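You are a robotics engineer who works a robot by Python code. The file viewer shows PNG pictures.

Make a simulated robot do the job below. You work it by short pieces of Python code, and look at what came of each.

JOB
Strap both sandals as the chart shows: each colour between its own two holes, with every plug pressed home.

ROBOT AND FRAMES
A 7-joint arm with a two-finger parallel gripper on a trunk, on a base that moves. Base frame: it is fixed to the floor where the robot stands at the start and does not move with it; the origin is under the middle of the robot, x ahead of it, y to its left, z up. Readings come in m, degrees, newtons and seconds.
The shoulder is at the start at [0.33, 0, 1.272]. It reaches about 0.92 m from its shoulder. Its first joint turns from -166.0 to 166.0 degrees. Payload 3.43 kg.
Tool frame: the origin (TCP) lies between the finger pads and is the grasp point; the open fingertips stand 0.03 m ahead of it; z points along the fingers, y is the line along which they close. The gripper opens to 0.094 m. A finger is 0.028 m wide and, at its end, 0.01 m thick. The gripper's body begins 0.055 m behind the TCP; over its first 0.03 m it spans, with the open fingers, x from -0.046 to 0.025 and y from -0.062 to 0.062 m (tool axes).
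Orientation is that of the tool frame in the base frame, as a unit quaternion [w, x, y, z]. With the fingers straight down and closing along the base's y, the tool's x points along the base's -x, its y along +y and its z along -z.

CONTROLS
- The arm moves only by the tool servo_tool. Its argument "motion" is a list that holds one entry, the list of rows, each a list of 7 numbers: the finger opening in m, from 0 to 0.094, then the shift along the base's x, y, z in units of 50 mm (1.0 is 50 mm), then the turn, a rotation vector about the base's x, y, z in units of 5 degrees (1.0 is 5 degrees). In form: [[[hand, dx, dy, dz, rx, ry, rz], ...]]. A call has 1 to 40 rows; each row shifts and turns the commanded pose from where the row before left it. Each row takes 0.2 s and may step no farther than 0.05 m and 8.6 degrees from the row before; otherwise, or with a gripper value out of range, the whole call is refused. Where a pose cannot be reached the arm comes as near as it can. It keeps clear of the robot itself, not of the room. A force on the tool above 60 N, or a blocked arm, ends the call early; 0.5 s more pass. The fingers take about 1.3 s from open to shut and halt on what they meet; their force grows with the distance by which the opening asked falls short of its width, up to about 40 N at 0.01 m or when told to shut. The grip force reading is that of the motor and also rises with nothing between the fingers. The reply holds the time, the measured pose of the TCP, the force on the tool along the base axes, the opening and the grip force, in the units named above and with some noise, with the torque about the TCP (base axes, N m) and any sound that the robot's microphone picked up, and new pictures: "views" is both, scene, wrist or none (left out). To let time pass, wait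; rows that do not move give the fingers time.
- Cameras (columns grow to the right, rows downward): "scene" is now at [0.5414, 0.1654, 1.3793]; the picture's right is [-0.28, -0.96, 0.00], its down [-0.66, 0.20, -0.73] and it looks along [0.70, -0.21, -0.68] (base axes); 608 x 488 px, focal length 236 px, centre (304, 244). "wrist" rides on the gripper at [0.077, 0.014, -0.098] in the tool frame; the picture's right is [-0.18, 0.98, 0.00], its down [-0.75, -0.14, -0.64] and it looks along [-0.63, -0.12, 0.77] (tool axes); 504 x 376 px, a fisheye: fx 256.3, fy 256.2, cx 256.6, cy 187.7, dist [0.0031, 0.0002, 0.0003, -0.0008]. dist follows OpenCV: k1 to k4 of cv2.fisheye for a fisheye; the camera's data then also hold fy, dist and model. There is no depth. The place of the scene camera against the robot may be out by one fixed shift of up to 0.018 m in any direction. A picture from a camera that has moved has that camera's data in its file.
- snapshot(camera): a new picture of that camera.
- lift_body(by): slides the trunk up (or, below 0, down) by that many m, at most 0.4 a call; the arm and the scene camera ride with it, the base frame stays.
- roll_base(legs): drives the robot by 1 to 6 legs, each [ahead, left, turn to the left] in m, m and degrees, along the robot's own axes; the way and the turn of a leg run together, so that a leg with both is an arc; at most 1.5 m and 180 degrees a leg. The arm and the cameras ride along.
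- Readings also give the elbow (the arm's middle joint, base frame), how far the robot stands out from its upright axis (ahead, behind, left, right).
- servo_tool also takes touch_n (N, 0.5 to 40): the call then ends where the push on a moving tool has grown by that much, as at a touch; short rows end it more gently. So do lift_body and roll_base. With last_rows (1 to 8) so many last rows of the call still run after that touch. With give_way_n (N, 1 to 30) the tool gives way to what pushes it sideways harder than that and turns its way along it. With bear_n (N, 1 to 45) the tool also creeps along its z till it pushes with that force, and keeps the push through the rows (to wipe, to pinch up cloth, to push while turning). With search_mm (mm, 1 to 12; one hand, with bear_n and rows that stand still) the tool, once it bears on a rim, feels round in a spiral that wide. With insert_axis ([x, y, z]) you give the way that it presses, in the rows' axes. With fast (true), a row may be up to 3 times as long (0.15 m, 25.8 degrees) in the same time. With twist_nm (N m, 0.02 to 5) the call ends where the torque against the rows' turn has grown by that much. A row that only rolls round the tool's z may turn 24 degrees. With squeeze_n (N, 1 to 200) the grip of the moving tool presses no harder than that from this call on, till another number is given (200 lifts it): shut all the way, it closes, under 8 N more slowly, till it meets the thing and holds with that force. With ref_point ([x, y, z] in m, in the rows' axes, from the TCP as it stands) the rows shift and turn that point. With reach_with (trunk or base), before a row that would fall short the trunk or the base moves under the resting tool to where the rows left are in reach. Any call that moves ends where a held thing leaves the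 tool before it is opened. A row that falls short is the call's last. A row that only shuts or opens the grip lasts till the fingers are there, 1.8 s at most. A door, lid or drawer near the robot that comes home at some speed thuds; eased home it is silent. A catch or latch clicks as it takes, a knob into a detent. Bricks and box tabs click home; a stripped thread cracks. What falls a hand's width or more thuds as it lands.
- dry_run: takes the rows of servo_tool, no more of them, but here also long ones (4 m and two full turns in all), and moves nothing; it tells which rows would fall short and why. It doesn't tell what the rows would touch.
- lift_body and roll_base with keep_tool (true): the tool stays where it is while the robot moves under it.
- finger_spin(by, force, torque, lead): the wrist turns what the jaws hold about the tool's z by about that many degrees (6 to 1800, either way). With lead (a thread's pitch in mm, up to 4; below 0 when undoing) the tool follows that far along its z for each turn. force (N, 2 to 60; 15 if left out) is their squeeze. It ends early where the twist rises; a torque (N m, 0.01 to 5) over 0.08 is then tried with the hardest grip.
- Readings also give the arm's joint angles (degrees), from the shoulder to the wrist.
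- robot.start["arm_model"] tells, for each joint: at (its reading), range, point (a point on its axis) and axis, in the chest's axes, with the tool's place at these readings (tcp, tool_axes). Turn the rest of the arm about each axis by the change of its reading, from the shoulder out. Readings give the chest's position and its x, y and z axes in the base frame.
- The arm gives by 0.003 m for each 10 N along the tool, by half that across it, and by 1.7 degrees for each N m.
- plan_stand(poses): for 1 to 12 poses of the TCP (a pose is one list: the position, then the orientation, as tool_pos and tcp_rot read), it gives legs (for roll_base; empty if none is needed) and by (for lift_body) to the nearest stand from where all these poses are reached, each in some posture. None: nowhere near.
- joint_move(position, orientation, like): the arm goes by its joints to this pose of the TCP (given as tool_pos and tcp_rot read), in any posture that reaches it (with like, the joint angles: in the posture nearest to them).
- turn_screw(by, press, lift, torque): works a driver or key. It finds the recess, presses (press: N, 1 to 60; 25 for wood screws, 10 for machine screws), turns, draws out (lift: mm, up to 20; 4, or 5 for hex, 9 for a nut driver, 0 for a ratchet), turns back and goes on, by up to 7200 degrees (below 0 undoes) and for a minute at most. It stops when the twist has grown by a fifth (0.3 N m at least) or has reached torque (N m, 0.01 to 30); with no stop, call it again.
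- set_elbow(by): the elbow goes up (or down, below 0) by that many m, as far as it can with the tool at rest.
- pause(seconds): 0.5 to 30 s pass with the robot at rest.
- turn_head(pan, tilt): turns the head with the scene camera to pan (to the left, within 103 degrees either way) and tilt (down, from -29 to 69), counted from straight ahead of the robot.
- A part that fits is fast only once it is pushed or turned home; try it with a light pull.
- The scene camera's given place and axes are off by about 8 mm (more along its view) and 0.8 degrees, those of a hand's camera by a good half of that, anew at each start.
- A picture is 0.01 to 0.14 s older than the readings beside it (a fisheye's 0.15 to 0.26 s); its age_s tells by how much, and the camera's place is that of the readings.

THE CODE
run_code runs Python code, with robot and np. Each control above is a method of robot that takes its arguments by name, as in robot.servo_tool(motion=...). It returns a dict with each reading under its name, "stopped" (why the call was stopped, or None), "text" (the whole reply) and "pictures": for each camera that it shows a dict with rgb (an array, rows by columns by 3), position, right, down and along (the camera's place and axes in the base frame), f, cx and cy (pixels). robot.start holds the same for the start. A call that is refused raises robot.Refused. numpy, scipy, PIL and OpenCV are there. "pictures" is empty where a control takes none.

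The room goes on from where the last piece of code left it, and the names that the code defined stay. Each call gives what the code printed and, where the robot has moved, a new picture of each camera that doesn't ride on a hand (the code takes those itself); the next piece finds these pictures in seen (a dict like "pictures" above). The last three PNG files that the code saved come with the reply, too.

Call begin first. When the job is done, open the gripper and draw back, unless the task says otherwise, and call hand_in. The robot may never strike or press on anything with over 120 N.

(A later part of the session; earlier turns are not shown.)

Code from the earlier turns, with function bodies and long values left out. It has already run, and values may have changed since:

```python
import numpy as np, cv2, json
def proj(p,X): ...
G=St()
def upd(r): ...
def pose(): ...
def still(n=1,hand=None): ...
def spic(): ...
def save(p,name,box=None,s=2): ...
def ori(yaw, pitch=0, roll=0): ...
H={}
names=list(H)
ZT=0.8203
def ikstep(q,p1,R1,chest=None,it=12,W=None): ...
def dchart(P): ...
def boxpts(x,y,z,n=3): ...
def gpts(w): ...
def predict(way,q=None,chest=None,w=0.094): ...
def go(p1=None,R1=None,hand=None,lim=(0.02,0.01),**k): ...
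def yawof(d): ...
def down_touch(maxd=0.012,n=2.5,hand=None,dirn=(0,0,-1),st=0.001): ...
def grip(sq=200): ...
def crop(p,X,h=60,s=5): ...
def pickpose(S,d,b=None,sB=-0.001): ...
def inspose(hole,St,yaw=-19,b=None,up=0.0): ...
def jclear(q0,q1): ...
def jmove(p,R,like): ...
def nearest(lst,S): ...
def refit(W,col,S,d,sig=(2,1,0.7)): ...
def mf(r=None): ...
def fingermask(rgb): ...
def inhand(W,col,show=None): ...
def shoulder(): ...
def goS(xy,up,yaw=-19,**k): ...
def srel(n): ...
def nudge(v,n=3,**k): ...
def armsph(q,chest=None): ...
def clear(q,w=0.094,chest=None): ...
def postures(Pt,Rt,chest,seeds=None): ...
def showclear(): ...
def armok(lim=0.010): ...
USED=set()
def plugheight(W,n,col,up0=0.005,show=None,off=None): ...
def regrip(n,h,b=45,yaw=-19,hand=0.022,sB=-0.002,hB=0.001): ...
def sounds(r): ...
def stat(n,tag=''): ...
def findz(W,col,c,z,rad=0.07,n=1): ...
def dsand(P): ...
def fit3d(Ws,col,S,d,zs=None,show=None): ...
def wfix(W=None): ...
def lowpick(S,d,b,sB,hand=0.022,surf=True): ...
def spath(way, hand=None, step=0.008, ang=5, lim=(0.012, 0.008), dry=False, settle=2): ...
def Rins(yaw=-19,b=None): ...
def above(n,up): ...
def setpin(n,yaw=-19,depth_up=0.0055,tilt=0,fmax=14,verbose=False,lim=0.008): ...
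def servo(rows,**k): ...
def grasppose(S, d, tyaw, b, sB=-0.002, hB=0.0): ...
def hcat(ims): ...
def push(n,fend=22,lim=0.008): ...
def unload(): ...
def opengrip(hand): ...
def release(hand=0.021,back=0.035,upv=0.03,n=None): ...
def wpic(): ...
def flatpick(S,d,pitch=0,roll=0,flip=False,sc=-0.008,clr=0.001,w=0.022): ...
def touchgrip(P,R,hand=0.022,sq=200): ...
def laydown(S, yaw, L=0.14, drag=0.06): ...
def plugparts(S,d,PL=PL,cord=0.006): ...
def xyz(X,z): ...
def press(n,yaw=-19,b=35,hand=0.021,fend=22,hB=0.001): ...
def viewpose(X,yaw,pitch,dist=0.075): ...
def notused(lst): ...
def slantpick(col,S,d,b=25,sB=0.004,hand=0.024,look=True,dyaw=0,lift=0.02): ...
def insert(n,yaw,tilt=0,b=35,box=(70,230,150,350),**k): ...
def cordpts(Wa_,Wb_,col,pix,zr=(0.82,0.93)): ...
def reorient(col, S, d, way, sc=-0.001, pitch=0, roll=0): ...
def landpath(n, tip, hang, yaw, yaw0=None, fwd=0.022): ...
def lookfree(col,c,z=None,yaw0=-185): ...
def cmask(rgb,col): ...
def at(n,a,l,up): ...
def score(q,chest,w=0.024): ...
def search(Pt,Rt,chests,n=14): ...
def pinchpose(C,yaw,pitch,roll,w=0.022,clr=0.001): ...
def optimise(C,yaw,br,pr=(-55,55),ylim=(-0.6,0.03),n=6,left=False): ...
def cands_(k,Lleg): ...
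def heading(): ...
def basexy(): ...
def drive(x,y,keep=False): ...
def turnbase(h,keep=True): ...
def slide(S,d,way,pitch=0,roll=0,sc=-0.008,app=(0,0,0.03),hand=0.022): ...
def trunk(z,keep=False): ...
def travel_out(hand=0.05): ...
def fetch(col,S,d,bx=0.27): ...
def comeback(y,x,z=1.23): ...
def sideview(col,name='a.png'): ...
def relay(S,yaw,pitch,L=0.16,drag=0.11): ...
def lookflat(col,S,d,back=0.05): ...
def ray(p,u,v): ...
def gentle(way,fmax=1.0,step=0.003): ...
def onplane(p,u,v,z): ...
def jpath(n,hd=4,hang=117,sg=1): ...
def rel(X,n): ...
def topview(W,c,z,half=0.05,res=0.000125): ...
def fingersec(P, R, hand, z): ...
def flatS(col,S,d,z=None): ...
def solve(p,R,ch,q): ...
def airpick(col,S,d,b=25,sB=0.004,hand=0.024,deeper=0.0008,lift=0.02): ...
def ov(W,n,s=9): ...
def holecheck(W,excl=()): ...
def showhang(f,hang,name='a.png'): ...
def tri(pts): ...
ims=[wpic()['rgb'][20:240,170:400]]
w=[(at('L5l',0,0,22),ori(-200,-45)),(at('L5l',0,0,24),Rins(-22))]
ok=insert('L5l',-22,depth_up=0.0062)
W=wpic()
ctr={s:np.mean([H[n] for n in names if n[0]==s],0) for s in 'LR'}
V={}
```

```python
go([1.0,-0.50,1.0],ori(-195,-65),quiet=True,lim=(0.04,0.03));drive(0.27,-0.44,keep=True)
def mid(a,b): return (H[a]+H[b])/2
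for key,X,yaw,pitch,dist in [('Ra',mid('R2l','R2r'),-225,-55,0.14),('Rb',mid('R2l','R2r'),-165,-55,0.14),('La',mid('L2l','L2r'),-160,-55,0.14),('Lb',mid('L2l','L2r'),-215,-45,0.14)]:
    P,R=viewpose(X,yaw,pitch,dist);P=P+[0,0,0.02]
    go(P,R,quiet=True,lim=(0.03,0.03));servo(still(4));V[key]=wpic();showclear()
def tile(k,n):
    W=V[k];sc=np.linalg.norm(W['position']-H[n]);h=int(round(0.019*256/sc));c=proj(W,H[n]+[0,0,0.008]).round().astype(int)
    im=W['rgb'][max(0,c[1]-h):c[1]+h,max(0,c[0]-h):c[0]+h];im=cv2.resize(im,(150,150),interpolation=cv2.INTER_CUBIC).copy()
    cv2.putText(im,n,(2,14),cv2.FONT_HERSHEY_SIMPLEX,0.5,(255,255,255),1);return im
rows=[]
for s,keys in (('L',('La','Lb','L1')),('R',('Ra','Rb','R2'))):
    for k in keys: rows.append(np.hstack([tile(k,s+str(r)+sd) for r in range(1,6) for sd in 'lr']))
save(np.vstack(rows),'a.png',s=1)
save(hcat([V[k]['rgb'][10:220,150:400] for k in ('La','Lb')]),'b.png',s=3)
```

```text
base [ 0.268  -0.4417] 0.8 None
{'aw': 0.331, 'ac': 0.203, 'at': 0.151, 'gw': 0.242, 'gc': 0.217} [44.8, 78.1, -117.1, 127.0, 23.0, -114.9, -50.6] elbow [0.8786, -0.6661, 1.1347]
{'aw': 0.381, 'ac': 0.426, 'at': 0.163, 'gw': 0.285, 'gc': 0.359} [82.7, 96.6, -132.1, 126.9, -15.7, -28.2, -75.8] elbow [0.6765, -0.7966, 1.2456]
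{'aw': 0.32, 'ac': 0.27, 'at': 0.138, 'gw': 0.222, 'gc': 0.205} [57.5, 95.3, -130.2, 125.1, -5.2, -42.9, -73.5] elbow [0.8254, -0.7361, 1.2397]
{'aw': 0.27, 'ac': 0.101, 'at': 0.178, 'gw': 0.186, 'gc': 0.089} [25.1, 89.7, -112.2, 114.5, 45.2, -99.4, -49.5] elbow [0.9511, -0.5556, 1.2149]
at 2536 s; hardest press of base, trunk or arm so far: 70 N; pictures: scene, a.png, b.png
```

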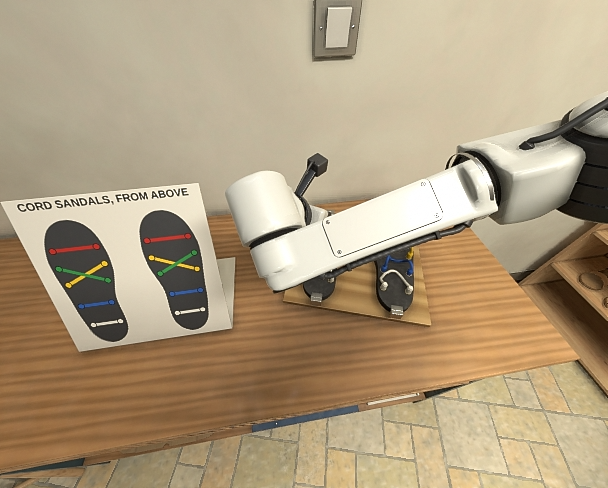

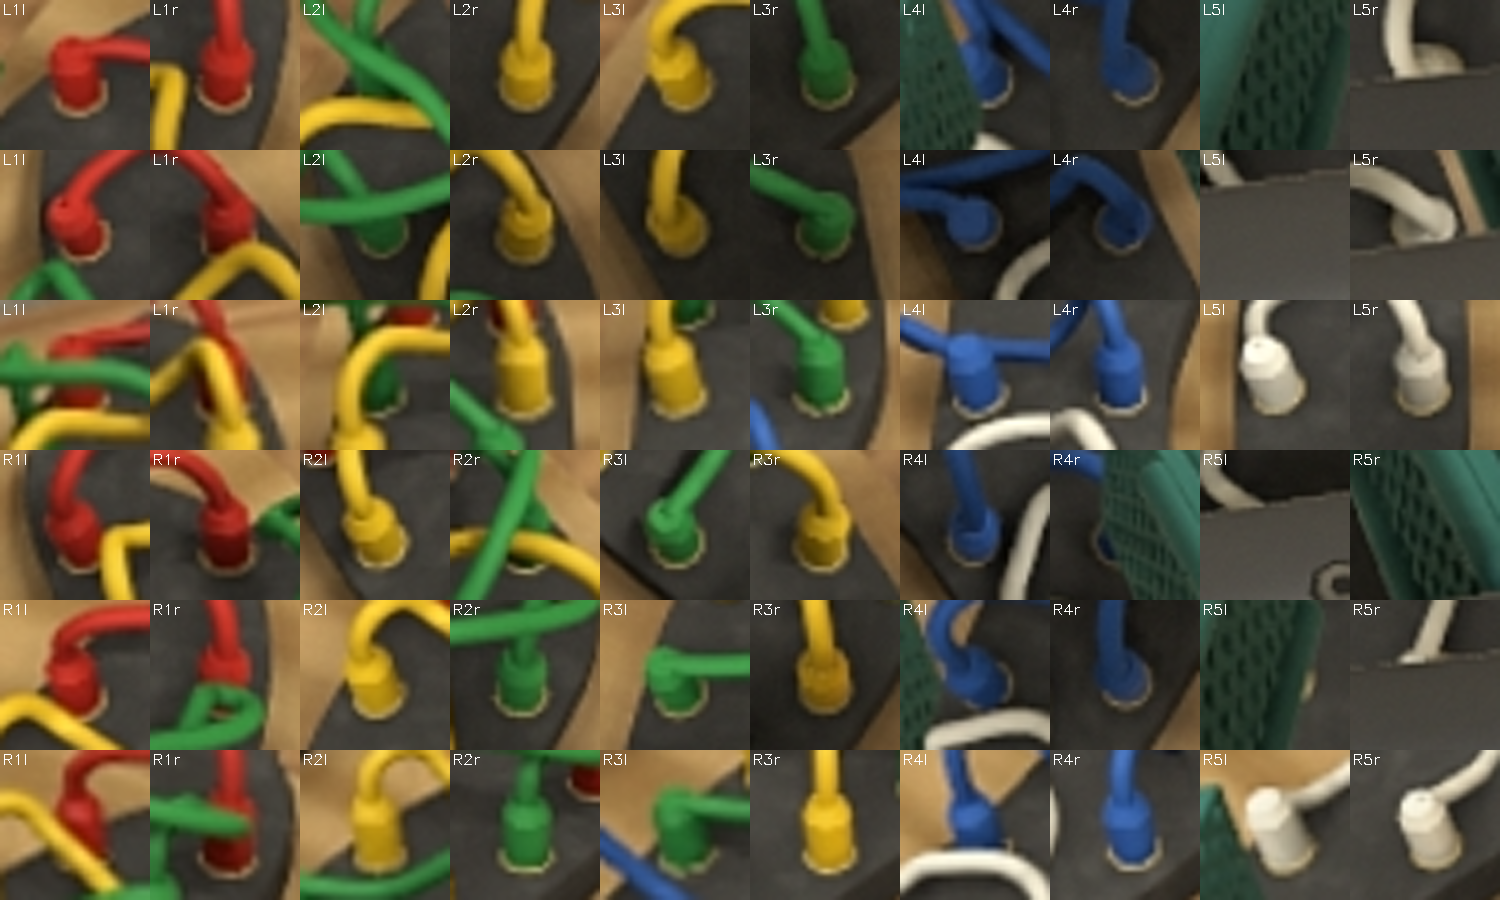

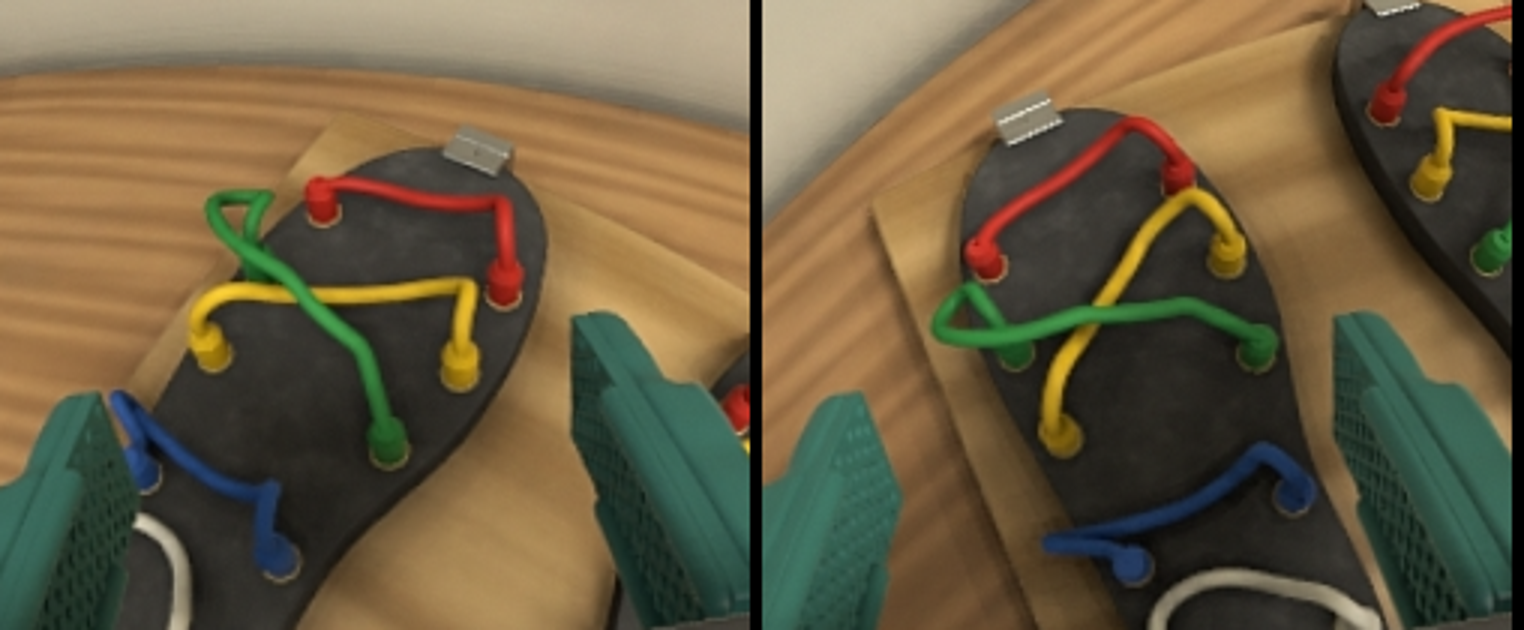

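```python
p=pose()[0];go(p+[-0.03,0,0.08],hand=0.094,quiet=True,lim=(0.03,0.03))
go([1.0,-0.56,1.10],ori(-190,-20),hand=0.094,quiet=True,lim=(0.03,0.03))
drive(0.12,-0.44);go([0.80,-0.66,1.10],ori(-190,-10),hand=0.094,quiet=True)
upd(robot.turn_head(pan=-5,tilt=45));r=upd(robot.pause(seconds=5));print(r.get('heard'),r['gripper_width'],r['tool_pos'],r['hardest press of base, trunk or arm so far'],len(USED))
A=spic()
print('chart foot corners predicted',proj(A,np.array([1.006,-0.137,ZT])),proj(A,np.array([1.006,0.172,ZT])))
save(A,'a.png',box=(40,150,440,340),s=3.5)
```

```text
base [ 0.1228 -0.44  ] 0.9 None
None 0.0939 [0.8008, -0.6589, 1.1033] 70 N 20
chart foot corners predicted [252.0371 293.0305] [125.8659 300.6873]
at 2548 s; hardest press of base, trunk or arm so far: 70 N; pictures: scene, a.png
```

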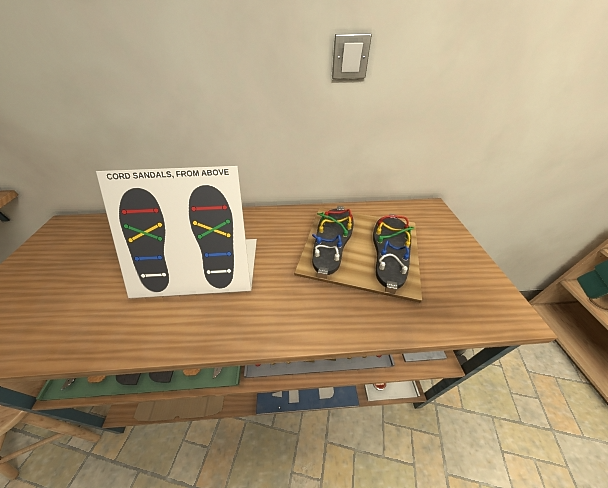

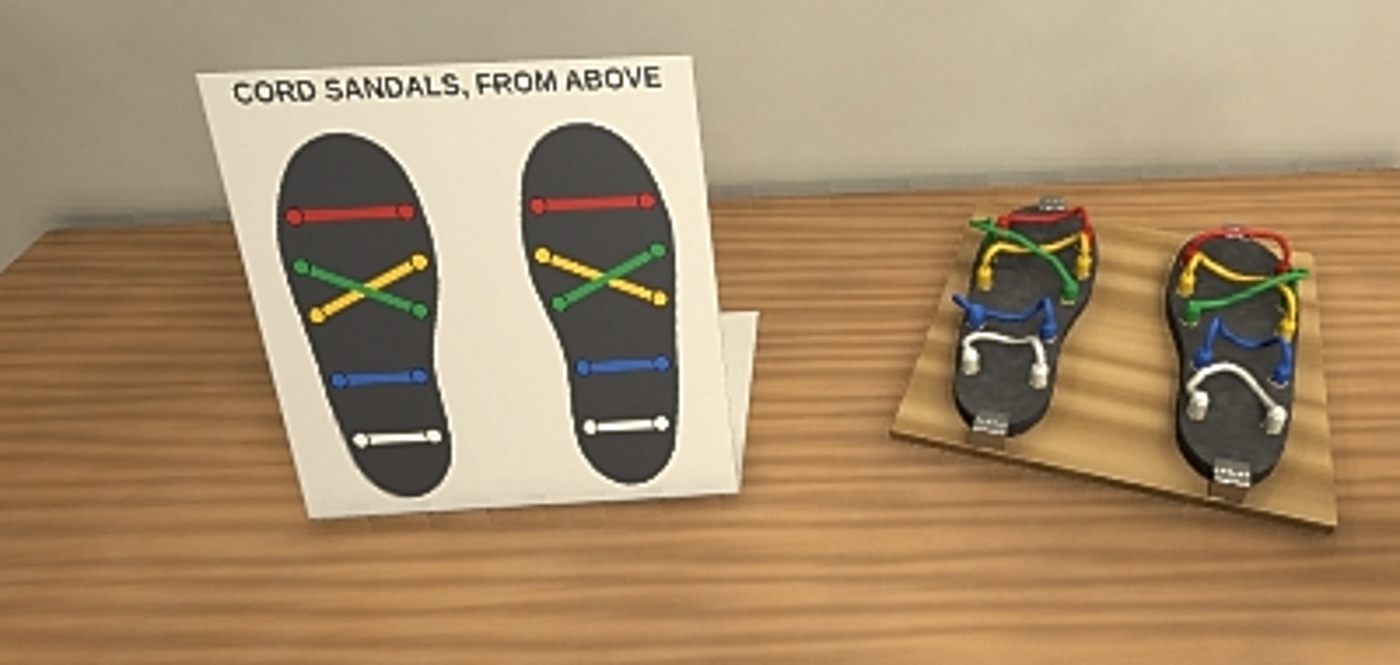

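Request:
hand_in()

```text
Handed in.
```

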